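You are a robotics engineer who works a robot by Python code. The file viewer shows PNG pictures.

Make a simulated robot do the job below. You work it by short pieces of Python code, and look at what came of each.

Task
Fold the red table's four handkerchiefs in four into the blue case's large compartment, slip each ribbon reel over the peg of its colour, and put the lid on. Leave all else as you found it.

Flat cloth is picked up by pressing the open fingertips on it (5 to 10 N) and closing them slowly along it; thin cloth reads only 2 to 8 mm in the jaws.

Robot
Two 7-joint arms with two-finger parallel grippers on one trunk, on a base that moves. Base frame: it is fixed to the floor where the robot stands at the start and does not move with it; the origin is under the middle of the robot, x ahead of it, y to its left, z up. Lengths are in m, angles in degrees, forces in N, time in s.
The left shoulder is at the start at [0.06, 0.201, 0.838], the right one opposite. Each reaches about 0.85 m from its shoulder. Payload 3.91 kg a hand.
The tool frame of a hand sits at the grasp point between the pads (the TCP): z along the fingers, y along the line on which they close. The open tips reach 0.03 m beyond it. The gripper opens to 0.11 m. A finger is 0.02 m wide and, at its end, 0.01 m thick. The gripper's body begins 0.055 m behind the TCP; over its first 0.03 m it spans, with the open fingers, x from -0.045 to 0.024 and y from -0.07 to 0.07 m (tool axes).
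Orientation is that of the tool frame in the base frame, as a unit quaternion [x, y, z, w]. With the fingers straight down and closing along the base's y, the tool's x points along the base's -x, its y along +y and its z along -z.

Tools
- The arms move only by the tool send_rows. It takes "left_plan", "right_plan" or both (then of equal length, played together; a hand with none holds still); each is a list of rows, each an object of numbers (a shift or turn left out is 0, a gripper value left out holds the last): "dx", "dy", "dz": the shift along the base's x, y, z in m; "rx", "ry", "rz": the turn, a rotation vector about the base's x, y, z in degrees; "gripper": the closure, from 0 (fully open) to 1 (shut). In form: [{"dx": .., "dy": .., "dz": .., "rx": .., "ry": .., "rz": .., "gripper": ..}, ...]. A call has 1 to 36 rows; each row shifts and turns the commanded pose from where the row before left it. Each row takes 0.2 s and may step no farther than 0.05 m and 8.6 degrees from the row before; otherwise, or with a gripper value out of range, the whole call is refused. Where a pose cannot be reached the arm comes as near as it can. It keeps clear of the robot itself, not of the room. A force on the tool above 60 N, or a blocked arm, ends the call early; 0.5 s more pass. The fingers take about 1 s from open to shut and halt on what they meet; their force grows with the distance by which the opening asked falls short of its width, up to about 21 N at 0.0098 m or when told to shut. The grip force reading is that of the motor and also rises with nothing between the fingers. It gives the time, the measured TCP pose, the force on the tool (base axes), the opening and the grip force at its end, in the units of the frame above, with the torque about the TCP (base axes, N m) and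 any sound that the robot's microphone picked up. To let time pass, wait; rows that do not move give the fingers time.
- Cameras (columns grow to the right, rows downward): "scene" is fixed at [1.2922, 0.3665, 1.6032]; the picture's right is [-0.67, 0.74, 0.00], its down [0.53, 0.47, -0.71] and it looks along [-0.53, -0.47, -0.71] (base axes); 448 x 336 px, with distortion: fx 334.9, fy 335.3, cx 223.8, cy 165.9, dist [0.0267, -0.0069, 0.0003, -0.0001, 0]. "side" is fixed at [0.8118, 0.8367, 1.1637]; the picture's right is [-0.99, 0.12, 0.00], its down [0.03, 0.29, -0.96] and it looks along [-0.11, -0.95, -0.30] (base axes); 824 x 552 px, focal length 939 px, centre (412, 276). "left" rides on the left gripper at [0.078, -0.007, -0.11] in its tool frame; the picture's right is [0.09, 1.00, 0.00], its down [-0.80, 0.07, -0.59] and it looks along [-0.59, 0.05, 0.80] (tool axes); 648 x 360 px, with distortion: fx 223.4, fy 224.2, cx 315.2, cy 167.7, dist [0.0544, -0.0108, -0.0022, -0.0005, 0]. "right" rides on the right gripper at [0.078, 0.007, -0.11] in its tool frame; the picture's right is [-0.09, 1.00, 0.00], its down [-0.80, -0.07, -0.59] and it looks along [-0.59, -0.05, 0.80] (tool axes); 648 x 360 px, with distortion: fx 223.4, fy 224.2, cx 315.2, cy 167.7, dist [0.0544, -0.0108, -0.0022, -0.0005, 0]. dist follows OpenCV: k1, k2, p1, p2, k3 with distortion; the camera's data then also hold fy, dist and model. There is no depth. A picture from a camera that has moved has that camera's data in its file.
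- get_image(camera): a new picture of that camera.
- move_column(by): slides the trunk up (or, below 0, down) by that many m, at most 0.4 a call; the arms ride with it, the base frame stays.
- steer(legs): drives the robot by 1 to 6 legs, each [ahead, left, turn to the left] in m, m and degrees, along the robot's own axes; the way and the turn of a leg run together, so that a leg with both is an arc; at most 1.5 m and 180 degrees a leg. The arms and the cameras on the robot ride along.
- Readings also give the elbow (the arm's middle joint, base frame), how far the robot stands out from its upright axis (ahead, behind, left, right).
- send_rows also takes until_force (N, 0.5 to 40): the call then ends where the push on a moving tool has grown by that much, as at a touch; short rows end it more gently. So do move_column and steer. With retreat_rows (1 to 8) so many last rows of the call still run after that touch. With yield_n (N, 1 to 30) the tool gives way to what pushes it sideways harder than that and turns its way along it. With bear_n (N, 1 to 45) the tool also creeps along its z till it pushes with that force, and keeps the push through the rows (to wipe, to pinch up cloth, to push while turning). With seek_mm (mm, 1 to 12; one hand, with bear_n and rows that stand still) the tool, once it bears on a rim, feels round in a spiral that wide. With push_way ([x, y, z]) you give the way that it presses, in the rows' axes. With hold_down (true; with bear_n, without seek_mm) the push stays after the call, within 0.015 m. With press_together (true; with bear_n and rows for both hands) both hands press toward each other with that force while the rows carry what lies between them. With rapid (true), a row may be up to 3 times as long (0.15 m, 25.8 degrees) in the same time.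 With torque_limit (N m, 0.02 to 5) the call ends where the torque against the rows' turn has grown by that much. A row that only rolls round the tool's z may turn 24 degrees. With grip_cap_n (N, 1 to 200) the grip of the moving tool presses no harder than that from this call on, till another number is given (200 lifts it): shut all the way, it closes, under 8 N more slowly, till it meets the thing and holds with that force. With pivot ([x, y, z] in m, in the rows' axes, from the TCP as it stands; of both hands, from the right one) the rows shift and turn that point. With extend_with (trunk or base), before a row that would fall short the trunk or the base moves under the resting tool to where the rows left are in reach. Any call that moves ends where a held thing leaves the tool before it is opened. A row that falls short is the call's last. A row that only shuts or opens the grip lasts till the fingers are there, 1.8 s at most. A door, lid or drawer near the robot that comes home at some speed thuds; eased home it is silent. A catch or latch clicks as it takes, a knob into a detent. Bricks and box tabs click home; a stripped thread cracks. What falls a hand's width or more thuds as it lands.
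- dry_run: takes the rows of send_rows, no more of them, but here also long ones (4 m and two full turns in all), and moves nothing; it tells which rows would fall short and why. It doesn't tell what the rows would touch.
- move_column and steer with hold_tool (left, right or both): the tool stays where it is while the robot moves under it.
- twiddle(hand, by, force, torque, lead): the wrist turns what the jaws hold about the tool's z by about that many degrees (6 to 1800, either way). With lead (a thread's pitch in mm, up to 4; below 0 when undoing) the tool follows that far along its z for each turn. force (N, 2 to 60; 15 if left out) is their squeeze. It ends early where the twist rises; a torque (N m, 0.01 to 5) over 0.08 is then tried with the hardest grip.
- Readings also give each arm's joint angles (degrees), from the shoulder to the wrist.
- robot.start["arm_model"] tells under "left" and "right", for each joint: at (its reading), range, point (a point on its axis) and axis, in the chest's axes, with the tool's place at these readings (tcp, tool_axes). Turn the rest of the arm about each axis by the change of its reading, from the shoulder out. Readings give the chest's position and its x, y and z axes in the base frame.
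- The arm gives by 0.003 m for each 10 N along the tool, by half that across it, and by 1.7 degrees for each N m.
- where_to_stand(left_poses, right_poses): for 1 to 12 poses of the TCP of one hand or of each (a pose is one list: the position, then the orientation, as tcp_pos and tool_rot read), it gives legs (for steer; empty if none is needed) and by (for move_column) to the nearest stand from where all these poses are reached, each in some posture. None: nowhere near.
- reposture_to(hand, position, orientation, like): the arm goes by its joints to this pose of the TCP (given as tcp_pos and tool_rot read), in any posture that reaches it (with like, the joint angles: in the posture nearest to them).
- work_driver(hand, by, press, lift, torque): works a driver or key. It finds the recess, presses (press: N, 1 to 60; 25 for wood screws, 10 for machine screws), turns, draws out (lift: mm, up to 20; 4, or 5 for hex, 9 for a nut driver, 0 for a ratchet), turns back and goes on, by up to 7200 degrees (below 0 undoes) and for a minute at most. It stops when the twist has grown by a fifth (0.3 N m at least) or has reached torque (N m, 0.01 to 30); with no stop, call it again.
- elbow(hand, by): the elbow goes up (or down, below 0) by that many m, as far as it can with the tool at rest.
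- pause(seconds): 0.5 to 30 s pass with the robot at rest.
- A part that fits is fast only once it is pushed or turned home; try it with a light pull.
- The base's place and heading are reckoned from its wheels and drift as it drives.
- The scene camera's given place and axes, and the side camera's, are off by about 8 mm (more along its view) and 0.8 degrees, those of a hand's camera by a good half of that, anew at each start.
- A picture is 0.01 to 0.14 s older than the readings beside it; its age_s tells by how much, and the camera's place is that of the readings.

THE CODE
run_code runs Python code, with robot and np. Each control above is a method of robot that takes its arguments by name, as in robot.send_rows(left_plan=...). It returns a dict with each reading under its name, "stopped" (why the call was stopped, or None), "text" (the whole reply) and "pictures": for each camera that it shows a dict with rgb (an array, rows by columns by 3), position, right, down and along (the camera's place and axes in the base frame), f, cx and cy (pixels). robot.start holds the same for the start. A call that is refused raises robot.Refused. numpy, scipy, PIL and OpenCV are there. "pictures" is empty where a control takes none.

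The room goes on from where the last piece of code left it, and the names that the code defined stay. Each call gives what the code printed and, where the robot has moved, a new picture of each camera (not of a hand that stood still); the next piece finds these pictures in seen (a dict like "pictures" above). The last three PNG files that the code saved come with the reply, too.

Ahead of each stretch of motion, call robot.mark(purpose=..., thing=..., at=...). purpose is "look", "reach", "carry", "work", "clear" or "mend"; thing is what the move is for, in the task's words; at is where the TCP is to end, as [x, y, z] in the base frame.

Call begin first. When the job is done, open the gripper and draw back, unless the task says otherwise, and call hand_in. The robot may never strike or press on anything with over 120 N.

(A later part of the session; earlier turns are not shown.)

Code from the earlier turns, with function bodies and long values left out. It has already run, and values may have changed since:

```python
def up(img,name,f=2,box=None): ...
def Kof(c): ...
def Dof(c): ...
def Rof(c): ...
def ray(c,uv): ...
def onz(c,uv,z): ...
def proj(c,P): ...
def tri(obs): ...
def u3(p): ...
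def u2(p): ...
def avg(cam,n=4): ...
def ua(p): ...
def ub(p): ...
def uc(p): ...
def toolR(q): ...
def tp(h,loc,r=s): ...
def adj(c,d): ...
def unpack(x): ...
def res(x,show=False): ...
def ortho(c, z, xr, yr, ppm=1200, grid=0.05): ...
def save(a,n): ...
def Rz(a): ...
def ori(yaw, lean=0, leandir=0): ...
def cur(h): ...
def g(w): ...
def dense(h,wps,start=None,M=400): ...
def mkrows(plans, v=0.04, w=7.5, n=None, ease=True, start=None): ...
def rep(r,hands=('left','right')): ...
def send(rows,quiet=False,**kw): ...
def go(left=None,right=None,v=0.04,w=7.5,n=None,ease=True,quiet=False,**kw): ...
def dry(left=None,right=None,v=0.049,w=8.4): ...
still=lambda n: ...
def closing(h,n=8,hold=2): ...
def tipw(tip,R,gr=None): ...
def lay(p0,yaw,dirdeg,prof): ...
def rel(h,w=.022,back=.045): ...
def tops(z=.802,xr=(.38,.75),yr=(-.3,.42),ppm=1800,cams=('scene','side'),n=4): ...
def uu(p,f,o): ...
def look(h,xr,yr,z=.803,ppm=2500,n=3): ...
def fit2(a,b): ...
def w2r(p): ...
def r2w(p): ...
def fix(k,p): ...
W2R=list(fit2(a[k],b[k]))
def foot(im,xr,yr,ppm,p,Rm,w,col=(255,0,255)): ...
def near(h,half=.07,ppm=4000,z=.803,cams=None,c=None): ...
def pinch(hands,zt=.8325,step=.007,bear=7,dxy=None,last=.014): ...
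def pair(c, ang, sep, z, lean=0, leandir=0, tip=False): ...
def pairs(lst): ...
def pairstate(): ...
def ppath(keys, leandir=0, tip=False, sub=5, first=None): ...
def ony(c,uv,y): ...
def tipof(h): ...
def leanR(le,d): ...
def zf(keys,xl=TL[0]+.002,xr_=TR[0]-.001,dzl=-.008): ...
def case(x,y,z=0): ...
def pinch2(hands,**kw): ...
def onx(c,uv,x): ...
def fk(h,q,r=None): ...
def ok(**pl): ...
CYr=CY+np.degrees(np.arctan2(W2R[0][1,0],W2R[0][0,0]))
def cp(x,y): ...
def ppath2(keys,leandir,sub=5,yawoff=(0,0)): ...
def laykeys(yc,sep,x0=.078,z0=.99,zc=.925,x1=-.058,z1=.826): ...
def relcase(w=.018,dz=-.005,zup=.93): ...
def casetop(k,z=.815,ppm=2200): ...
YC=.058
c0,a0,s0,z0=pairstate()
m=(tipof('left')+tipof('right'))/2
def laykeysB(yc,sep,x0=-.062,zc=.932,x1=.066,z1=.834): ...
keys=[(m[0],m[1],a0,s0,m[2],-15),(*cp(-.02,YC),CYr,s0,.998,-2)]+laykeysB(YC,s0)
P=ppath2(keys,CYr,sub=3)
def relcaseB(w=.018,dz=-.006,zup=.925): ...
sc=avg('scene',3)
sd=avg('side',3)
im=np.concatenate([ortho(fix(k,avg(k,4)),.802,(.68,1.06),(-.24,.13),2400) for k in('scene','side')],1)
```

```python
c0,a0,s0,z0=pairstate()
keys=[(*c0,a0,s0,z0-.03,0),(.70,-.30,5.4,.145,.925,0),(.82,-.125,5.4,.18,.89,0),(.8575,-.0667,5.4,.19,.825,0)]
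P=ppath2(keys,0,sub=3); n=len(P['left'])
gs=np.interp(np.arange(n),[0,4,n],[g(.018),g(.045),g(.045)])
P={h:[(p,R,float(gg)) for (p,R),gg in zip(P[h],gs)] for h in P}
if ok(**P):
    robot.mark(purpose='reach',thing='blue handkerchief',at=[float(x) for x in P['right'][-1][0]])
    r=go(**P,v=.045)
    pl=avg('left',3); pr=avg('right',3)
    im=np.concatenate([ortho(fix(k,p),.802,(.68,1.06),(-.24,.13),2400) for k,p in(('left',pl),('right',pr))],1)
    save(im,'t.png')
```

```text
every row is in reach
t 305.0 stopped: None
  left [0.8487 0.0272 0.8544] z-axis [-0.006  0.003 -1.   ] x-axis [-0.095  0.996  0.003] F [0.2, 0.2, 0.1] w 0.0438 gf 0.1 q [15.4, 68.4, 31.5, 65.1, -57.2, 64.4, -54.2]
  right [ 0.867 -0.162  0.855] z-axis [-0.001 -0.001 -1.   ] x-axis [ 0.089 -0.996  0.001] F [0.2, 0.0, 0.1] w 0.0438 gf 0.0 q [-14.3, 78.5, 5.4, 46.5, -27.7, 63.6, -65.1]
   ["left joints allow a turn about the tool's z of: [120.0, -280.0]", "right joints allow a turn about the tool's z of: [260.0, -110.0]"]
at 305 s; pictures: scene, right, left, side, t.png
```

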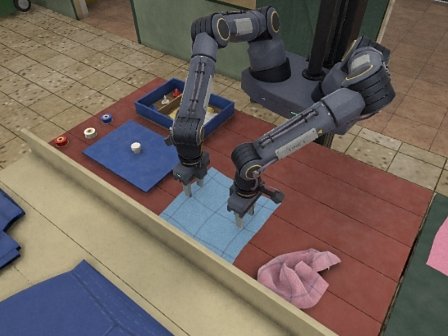

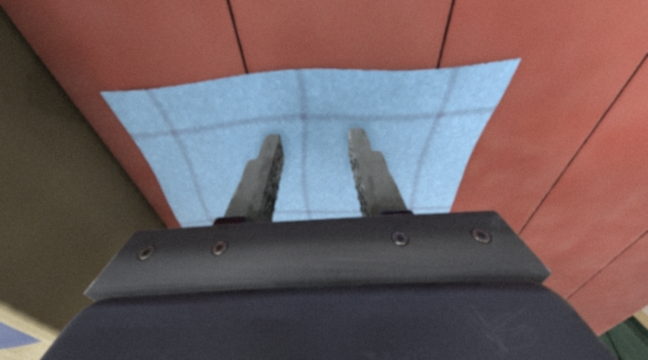

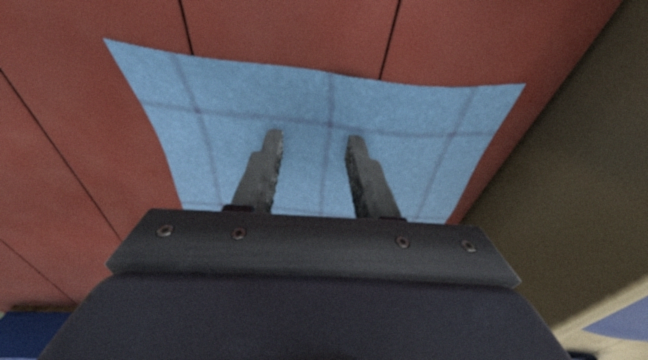

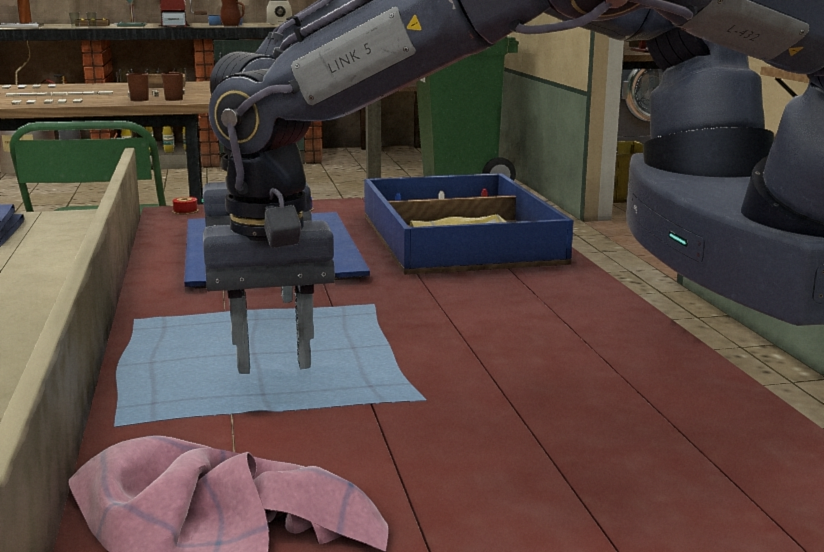

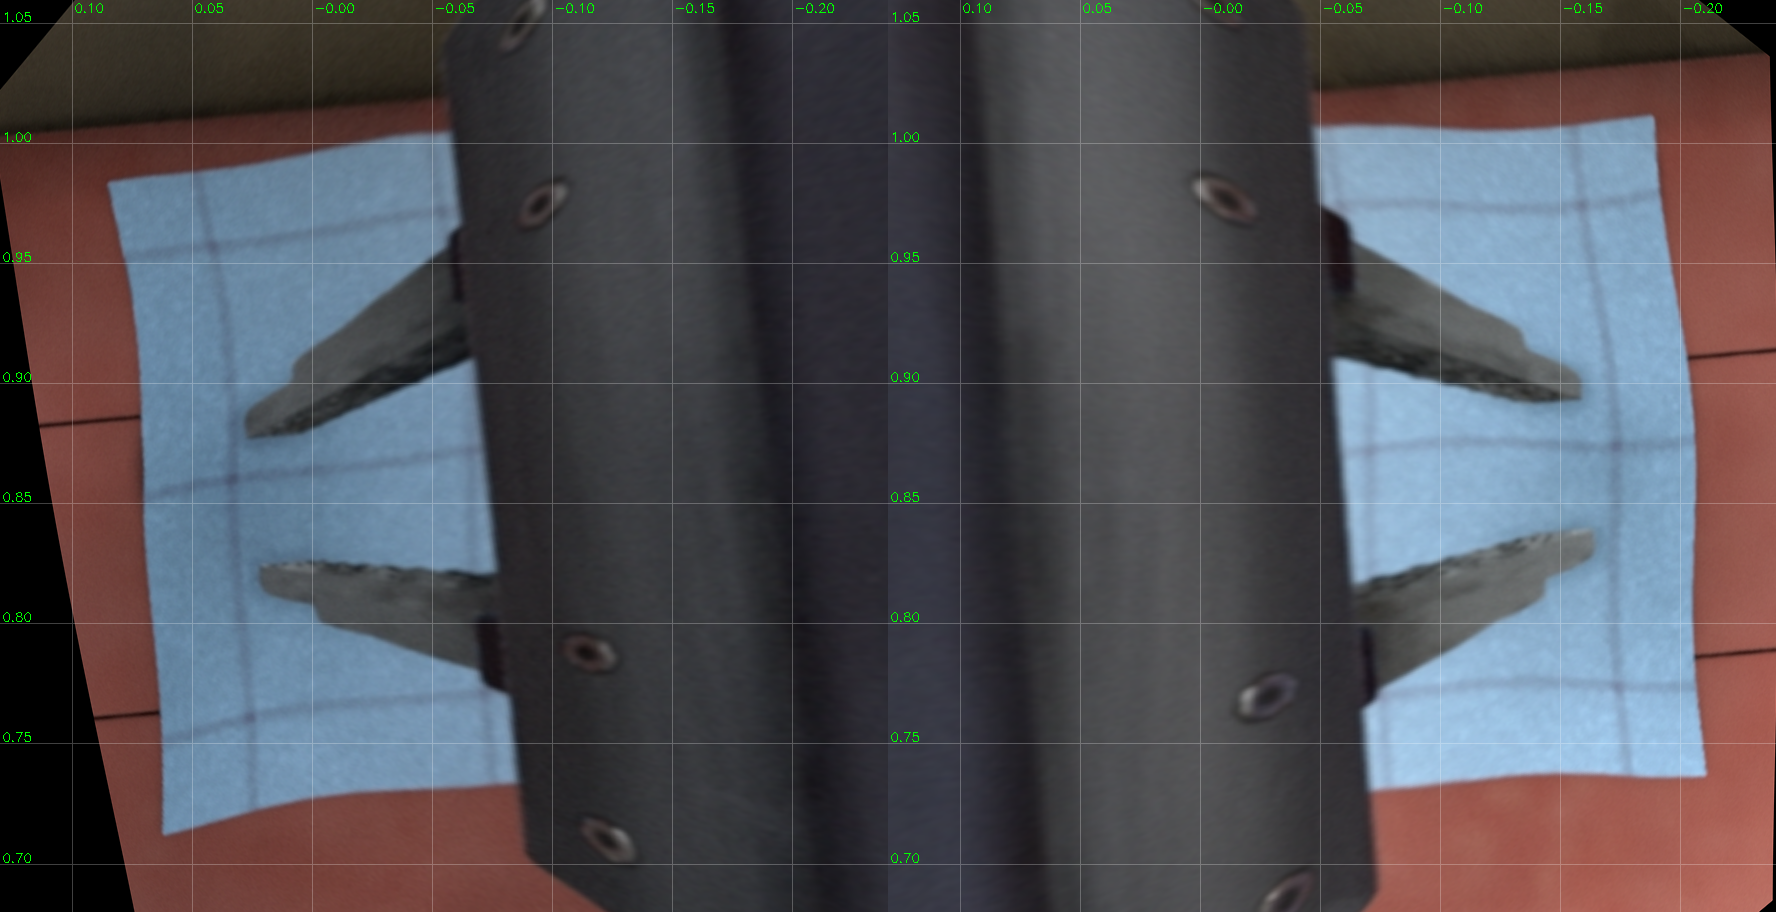

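```python
W2R[1]=W2R[1]+np.array([.002,-.0017,0])
robot.mark(purpose='work',thing='blue handkerchief',at=[.867,-.162,.832])
r=go(left=[((.8487,.0268,.837),ori(-90+5.4))],right=[((.8668,-.1622,.837),ori(90+5.4))],v=.012,ease=False,quiet=True)
r=pinch2(['left','right'],zt=.832,step=.007)
```

```text
t 313.8 stopped: None
  left [0.8481 0.0264 0.8312] z-axis [ 0.  0. -1.] x-axis [-0.089  0.996  0.   ] F [-1.4, 1.0, 6.5] w 0.006 gf 2.6 q [15.6, 70.8, 30.2, 64.4, -57.9, 61.9, -54.4]
  right [ 0.8673 -0.1622  0.8316] z-axis [ 0.003  0.    -1.   ] x-axis [ 0.096 -0.995  0.   ] F [-1.6, -0.3, 7.6] w 0.0072 gf 5.3 q [-13.7, 81.3, 5.1, 45.2, -28.1, 61.7, -65.6]
   ["left joints allow a turn about the tool's z of: [120.0, -280.0]", "right joints allow a turn about the tool's z of: [260.0, -110.0]"]
t 315.2 stopped: None
  left [0.8481 0.0264 0.8312] z-axis [ 0.001 -0.001 -1.   ] x-axis [-0.096  0.995 -0.001] F [0.3, 0.0, 6.2] w 0.0018 gf 20.8 q [15.6, 70.7, 30.2, 64.6, -57.8, 61.7, -54.0]
  right [ 0.867  -0.162   0.8316] z-axis [ 0.003  0.    -1.   ] x-axis [ 0.096 -0.995  0.   ] F [-1.0, -0.1, 5.7] w 0.0021 gf 21.1 q [-13.7, 81.1, 5.1, 45.4, -28.1, 61.6, -65.5]
   ["left joints allow a turn about the tool's z of: [120.0, -280.0]", "right joints allow a turn about the tool's z of: [260.0, -110.0]"]
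at 315 s; pictures: scene, right, left, side
```

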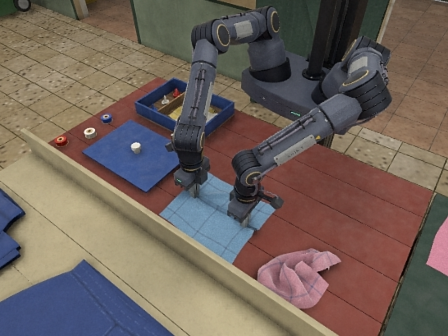

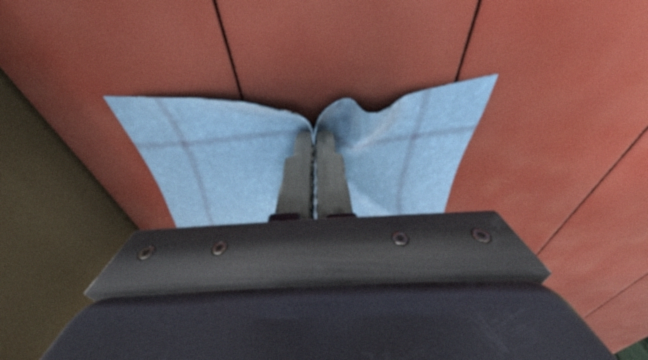

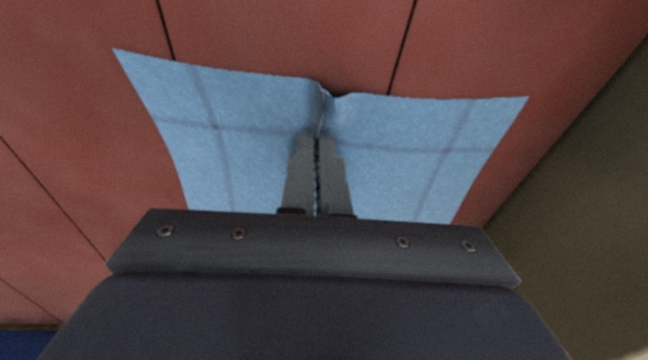

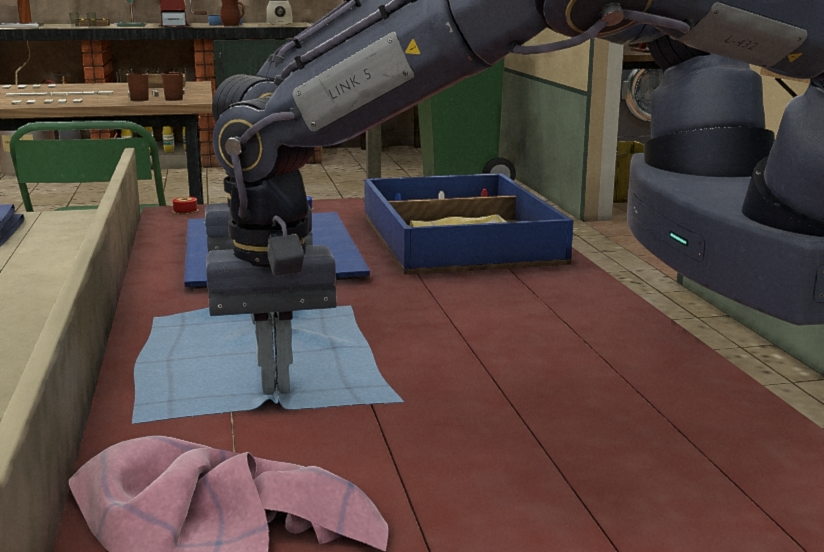

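```python
c0,a0,s0,z0=pairstate(); s1=s0-.0015; CXb=.672
keys=[(*c0,a0,s0,z0-.03,0),(c0[0]-.004,c0[1],a0,s1,.87,0),(c0[0]-.025,c0[1]-.005,a0+8,s1,.935,0),(.75,-.13,48,s1,.955,0),(CXb,-.218,90,s1,.945,6)]
P=ppath2(keys,90,sub=3)
lay=[(CXb,-.218,90,s1,.945,6),(CXb,-.211,90,s1,.916,11),(CXb,-.186,90,s1,.899,15),(CXb,-.14,90,s1,.863,22),(CXb,-.105,90,s1,.835,27),(CXb,-.085,90,s1,.817,29)]
P2=ppath2(lay,90,sub=2)
if ok(**{h:P[h]+P2[h] for h in P}):
    robot.mark(purpose='work',thing='blue handkerchief',at=[float(x) for x in P['right'][-1][0]])
    r=go(**P,v=.025)
    sd=avg('side',3); up(sd['rgb'],'sd.png',4,(280,120,620,360))
```

```text
every row is in reach
t 320.5 stopped: None
  left [ 0.5778 -0.2137  0.9718] z-axis [-0.002 -0.102 -0.995] x-axis [-1.     0.002  0.002] F [0.0, 0.5, 0.2] w 0.0018 gf 21.2 q [-23.3, 43.6, 24.1, 110.7, -38.9, 45.8, 74.2]
  right [ 0.7654 -0.216   0.9713] z-axis [-0.002 -0.102 -0.995] x-axis [ 1.    -0.    -0.002] F [0.1, -0.2, 0.0] w 0.0021 gf 21.2 q [-8.8, 52.1, 19.2, 81.1, -42.9, 67.1, -133.8]
   ["left joints allow a turn about the tool's z of: [270.0, -180.0]", "right joints allow a turn about the tool's z of: [320.0, -40.0]"]
at 321 s; pictures: scene, right, left, side, sd.png
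```

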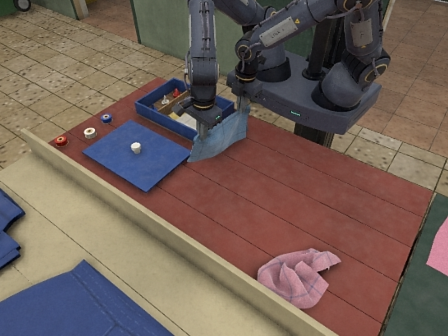

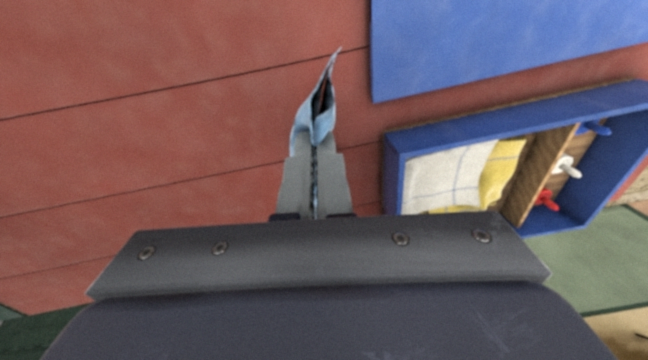

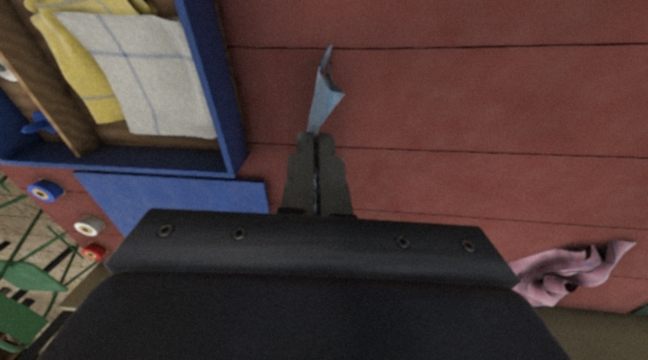

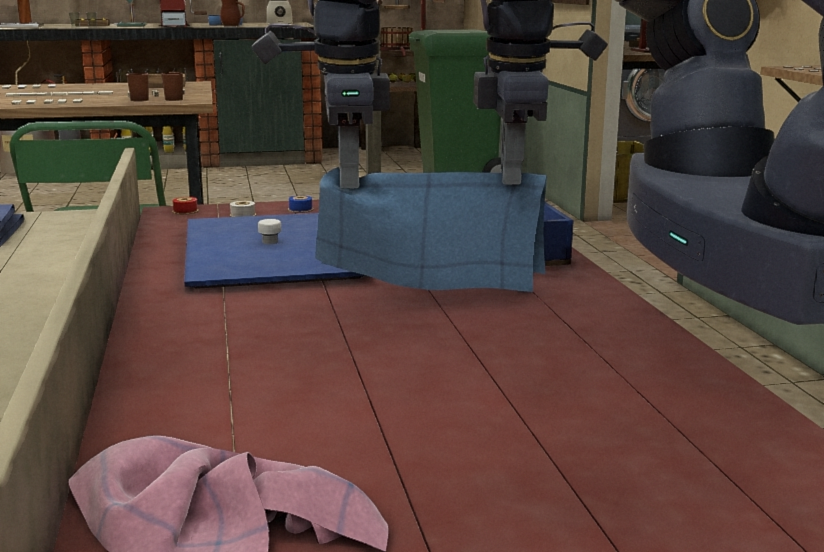

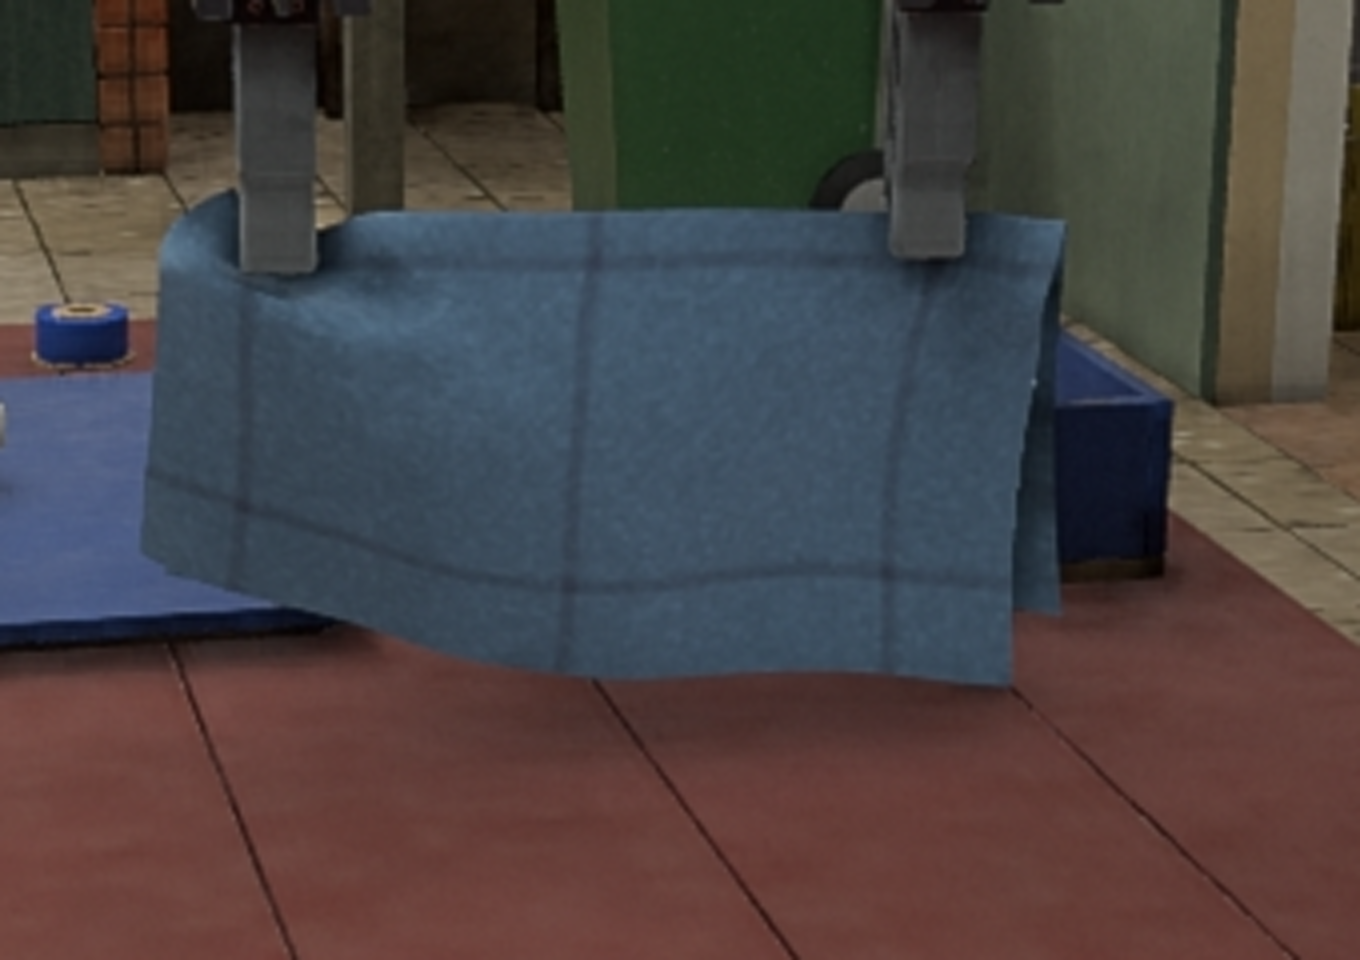

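```python
c0,a0,s0,z0=pairstate(); m=(tipof('left')+tipof('right'))/2
lay=[(m[0],m[1],90,s1,m[2],6),(CXb,-.213,90,s1,.920,11),(CXb,-.186,90,s1,.902,15),(CXb,-.14,90,s1,.865,22),(CXb,-.105,90,s1,.836,27),(CXb,-.083,90,s1,.817,29)]
P2=ppath2(lay,90,sub=3)
if ok(**P2):
    robot.mark(purpose='work',thing='blue handkerchief',at=[float(x) for x in P2['right'][-1][0]])
    r=go(**P2,v=.016)
    im=np.concatenate([look(h,(.51,.84),(-.26,-.03),ppm=3000) for h in('left','right')],1)
    save(im,'lr.png')
    sd=avg('side',3); up(sd['rgb'],'sd.png',4,(280,220,620,400))
```

```text
every row is in reach
t 325.0 stopped: None
  left [ 0.5787 -0.0683  0.8434] z-axis [-0.004 -0.482 -0.876] x-axis [-1.     0.003  0.003] F [0.1, 0.1, 0.2] w 0.0018 gf 20.6 q [20.7, 50.7, 20.2, 127.3, -53.8, 8.5, 46.0]
  right [ 0.7658 -0.0677  0.8433] z-axis [ 0.004 -0.486 -0.874] x-axis [1.    0.003 0.003] F [0.0, -0.6, 0.0] w 0.0021 gf 21.0 q [-32.2, 91.0, 10.3, 41.3, -48.8, 86.3, -124.3]
   ["left joints allow a turn about the tool's z of: [240.0, -250.0]", "right joints allow a turn about the tool's z of: [320.0, -50.0]"]
at 325 s; pictures: scene, right, left, side, lr.png, sd.png
```

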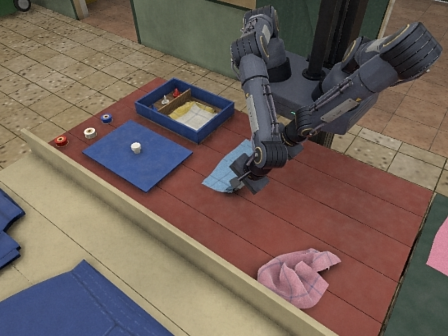

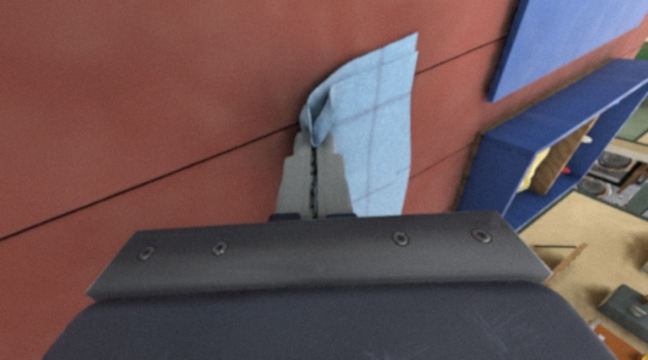

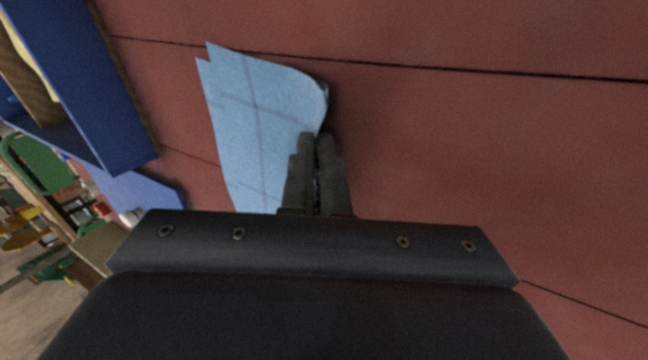

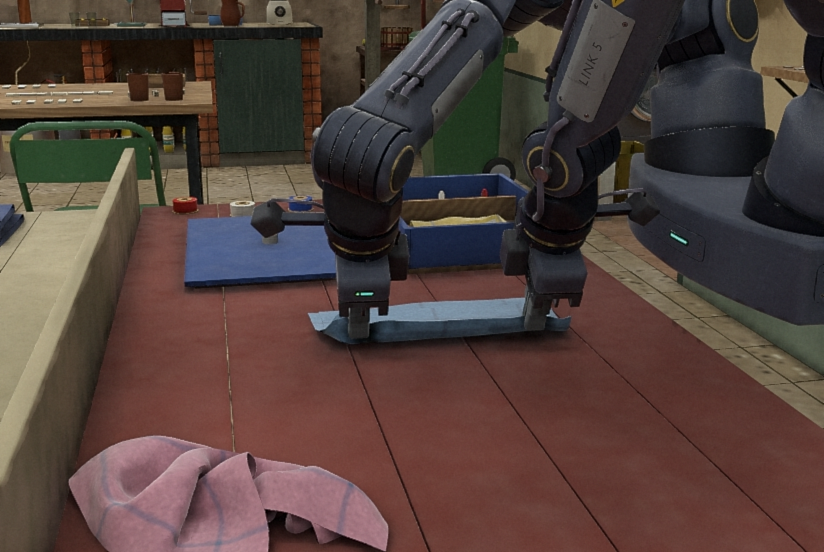

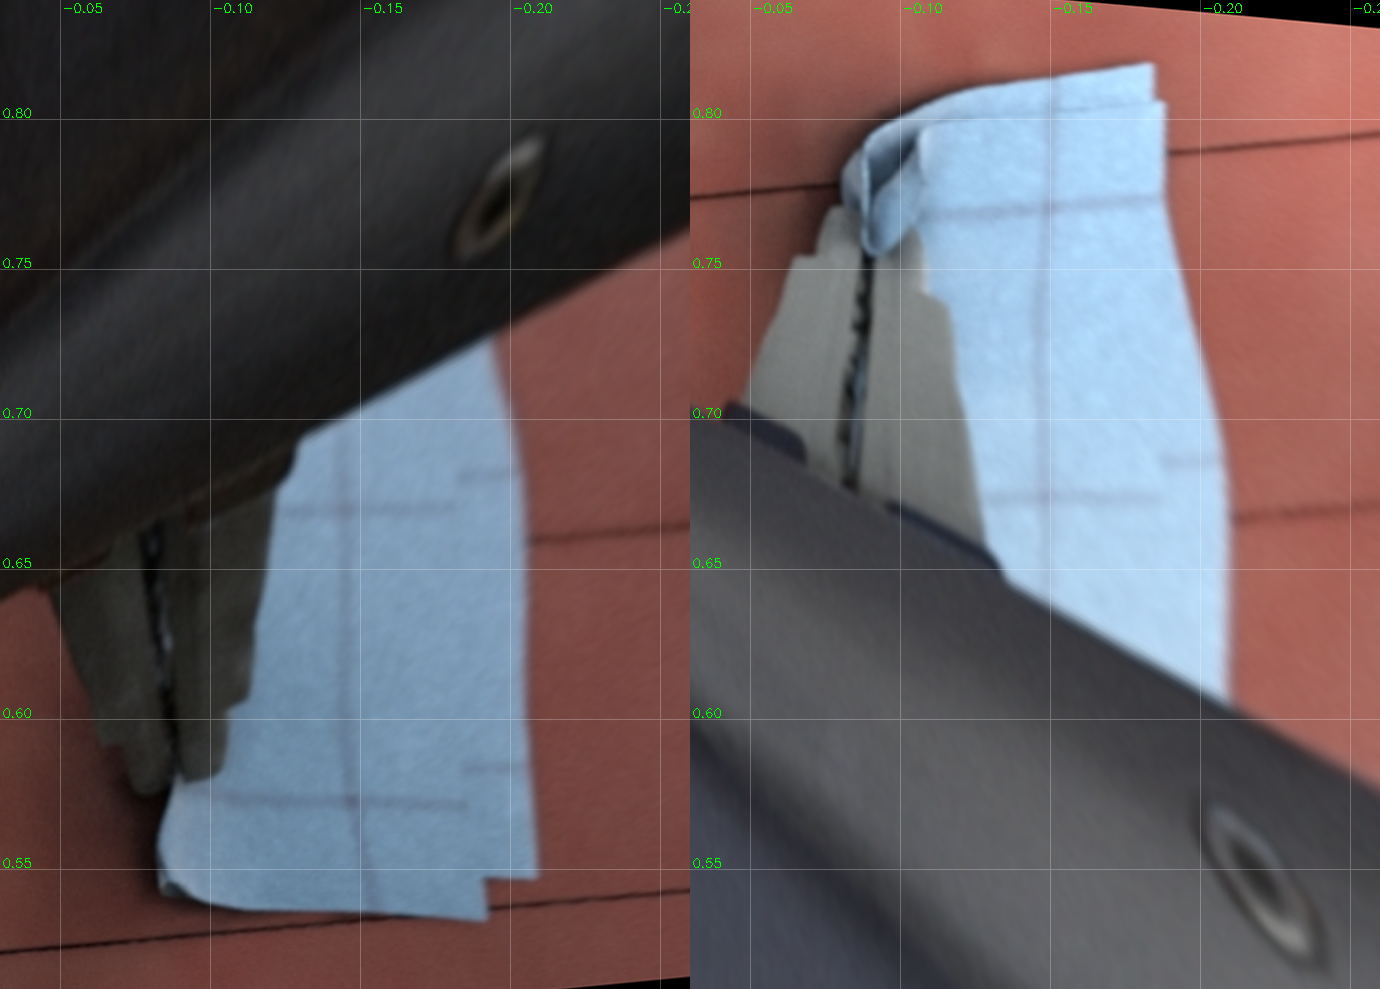

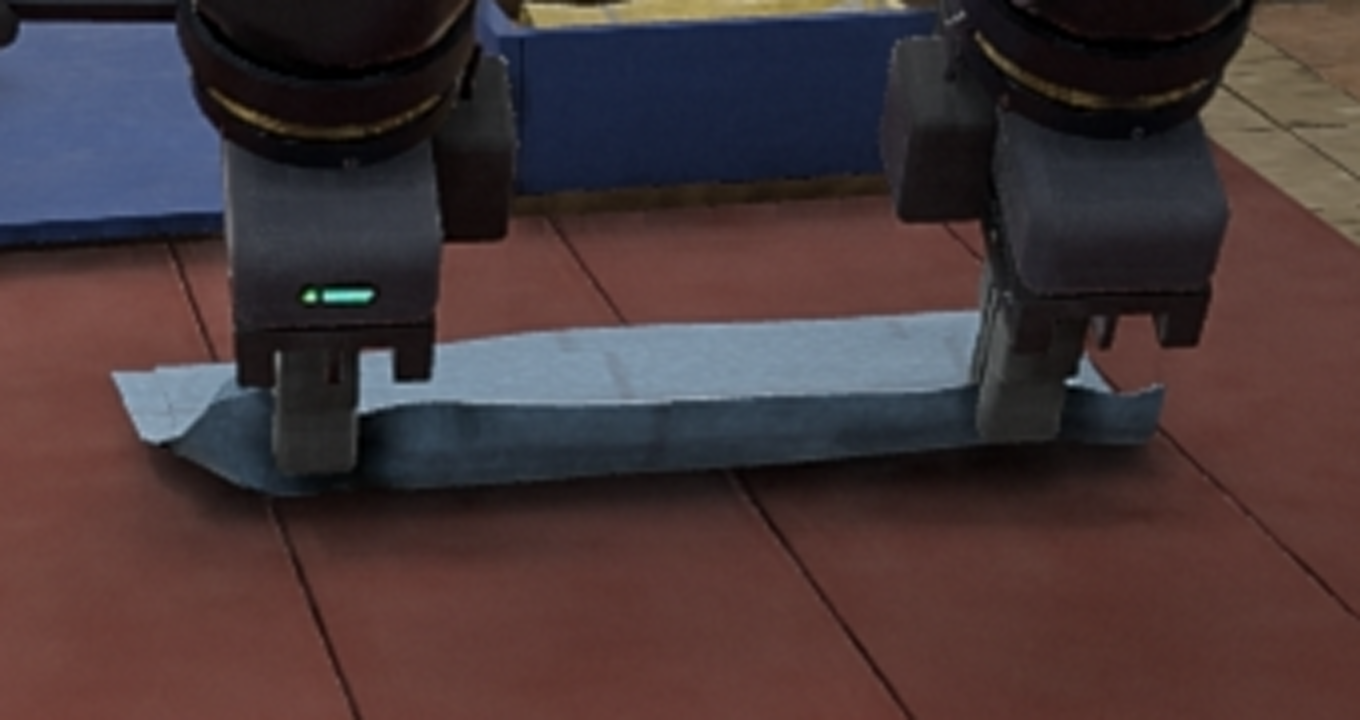

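```python
c0,a0,s0,z0=pairstate(); m=(tipof('left')+tipof('right'))/2
keys=[(m[0],m[1],90,s0,m[2],29),(m[0],m[1]+.012,90,s0,.839,26),(m[0]+.001,m[1]+.012,87,.185,.865,17),(m[0]+.002,-.096,62,.165,.885,7),(.675,-.130,22,.133,.878,1),(.676,-.140,0,.116,.842,0)]
P=ppath2(keys,90,sub=3); n=len(P['left'])
gs=np.interp(np.arange(n),[0,5,10,n],[g(.02),g(.02),g(.045),g(.045)])
P={h:[(p,R,float(gg)) for (p,R),gg in zip(P[h],gs)] for h in P}
if ok(**P):
    robot.mark(purpose='clear',thing='blue handkerchief',at=[.766,-.055,.865])
    send({h:[dict(gripper=g(.02))] for h in('left','right')},quiet=True)
    robot.mark(purpose='reach',thing='blue handkerchief',at=[float(x) for x in P['right'][-1][0]])
    r=go(**P,v=.03)
    im=np.concatenate([near('left',.06,6000),near('right',.06,6000)],1)
    save(im,'n.png')
    im=np.concatenate([look(h,(.51,.84),(-.24,-.03),ppm=3000) for h in('left','right','side')][:],1)[:,:1860]
    save(im,'lr.png')
```

```text
every row is in reach
t 329.8 stopped: None
  left [ 0.6754 -0.0835  0.8719] z-axis [ 0.  0. -1.] x-axis [0.001 1.    0.   ] F [-0.1, 0.4, 0.0] w 0.0438 gf 0.0 q [8.4, 57.6, 33.2, 105.1, -66.9, 52.9, -21.1]
  right [ 0.6756 -0.1991  0.8721] z-axis [-0.003  0.    -1.   ] x-axis [-0.003 -1.     0.   ] F [0.1, 0.0, 0.2] w 0.0441 gf 0.1 q [-21.8, 53.5, -2.3, 102.8, -30.4, 34.9, -42.7]
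   ["left joints allow a turn about the tool's z of: [150.0, -150.0]", "right joints allow a turn about the tool's z of: [150.0, -150.0]"]
at 330 s; pictures: scene, right, left, side, n.png, lr.png
```

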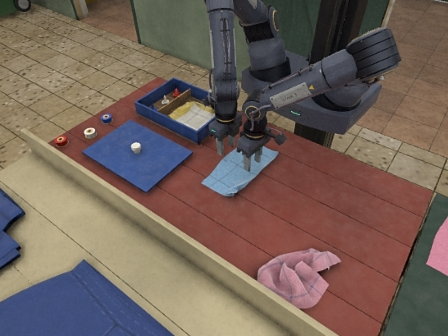

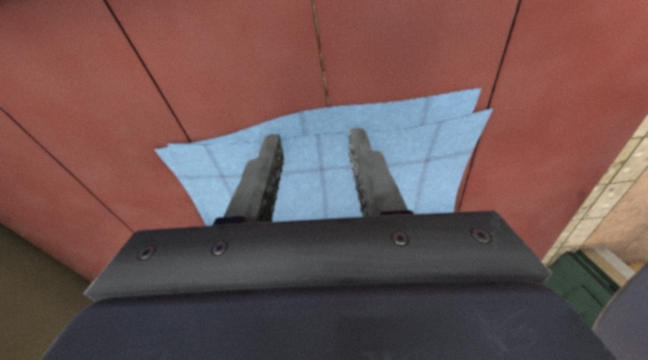

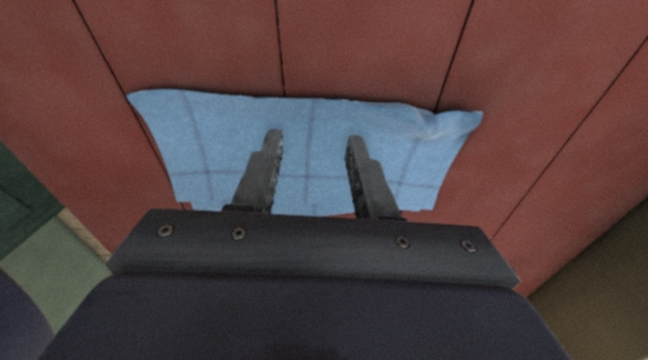

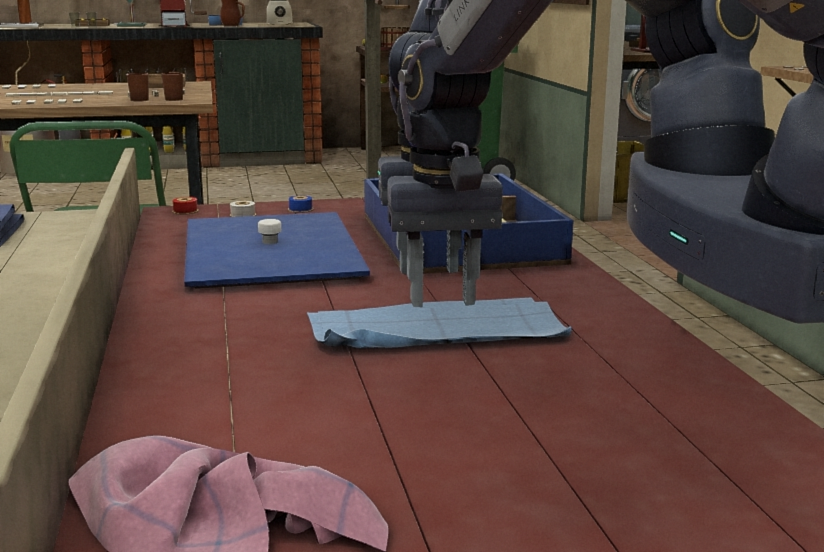

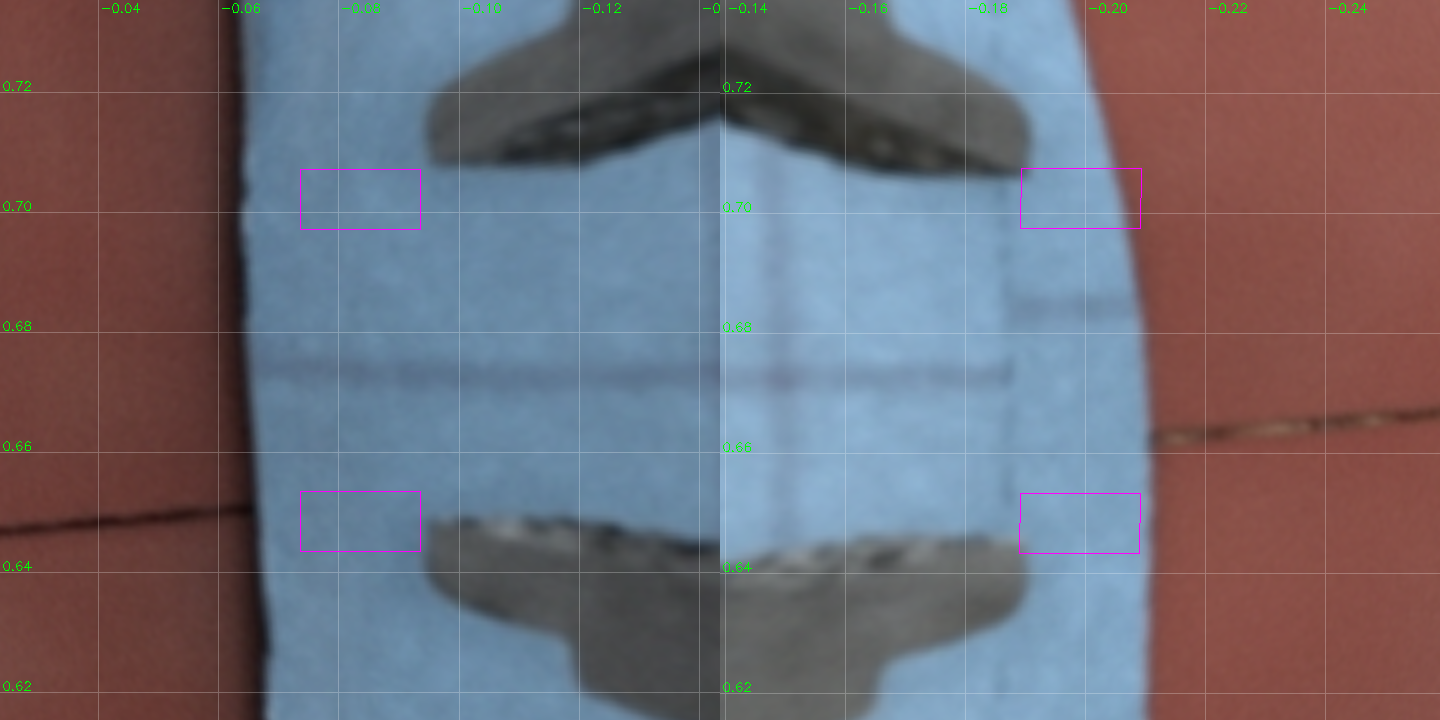

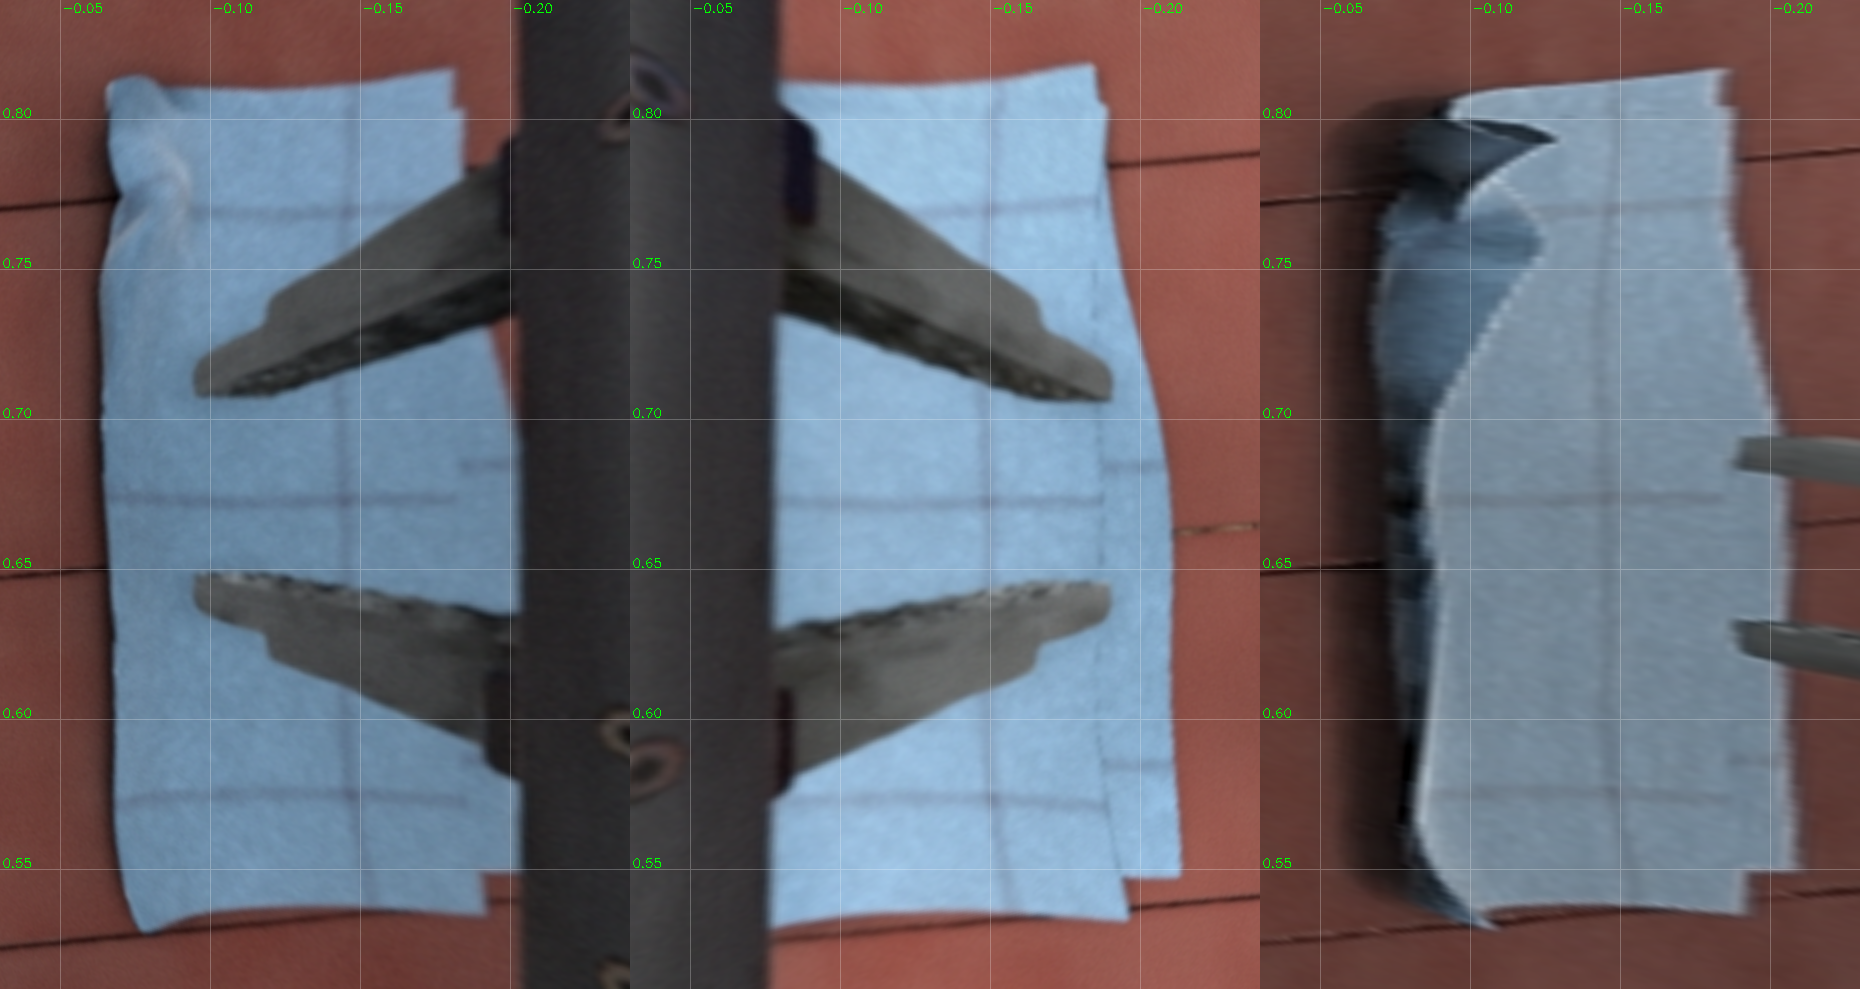

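```python
robot.mark(purpose='work',thing='blue handkerchief',at=[.677,-.2005,.832])
r=go(left=[((.6735,-.0845,.839),ori(-90))],right=[((.677,-.2005,.837),ori(91))],v=.018,ease=False,quiet=True)
r=pinch2(['left','right'],zt=.832,step=.007)
if max(r['left_gripper_width'],r['right_gripper_width'])<.004 and min(r['left_gripper_width'],r['right_gripper_width'])>.0008:
    robot.mark(purpose='carry',thing='blue handkerchief',at=[.677,-.199,.885])
    pl,Rl=cur('left');pr,Rr=cur('right')
    r=go(left=[(pl+[0,-.0015,.052],Rl)],right=[(pr+[0,.0015,.052],Rr)],v=.015)
p=avg('right',3); q=avg('left',3)
up(np.concatenate([p['rgb'][60:220,160:480],q['rgb'][60:220,160:480]],0),'r.png',3)
sd=avg('side',3); up(sd['rgb'],'sd.png',4,(290,200,610,380))
```

```text
t 338.5 stopped: None
  left [ 0.674  -0.0851  0.8317] z-axis [ 0.004 -0.004 -1.   ] x-axis [-0.003  1.    -0.004] F [-0.2, 0.3, 6.9] w 0.0075 gf 9.1 q [7.5, 62.4, 28.9, 104.2, -71.7, 48.3, -17.8]
  right [ 0.6778 -0.2     0.8315] z-axis [ 0.004  0.007 -1.   ] x-axis [ 0.02  -1.    -0.007] F [1.5, 0.0, 6.7] w 0.0021 gf 21.0 q [-20.8, 59.3, -3.9, 101.6, -32.7, 29.3, -42.5]
   ["left joints allow a turn about the tool's z of: [150.0, -150.0]", "right joints allow a turn about the tool's z of: [150.0, -150.0]"]
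t 339.7 stopped: None
  left [ 0.6739 -0.085   0.8316] z-axis [ 0.006 -0.006 -1.   ] x-axis [-0.003  1.    -0.006] F [-1.2, -0.1, 7.2] w 0.0018 gf 21.1 q [7.6, 62.4, 28.8, 104.3, -71.7, 48.1, -17.9]
   ["left joints allow a turn about the tool's z of: [150.0, -150.0]"]
t 341.8 stopped: None
  left [ 0.6734 -0.0858  0.8819] z-axis [ 0.004 -0.004 -1.   ] x-axis [-0.003  1.    -0.004] F [0.1, 0.6, 0.2] w 0.0018 gf 21.2 q [7.4, 55.8, 32.9, 105.8, -65.2, 52.5, -21.2]
  right [ 0.677  -0.1978  0.88  ] z-axis [-0.     0.006 -1.   ] x-axis [ 0.02  -1.    -0.006] F [-0.1, -0.3, 0.0] w 0.0021 gf 21.0 q [-21.5, 52.4, -1.4, 102.8, -30.7, 35.8, -43.8]
   ["left joints allow a turn about the tool's z of: [150.0, -150.0]", "right joints allow a turn about the tool's z of: [150.0, -150.0]"]
at 342 s; pictures: scene, right, left, side, r.png, sd.png
```

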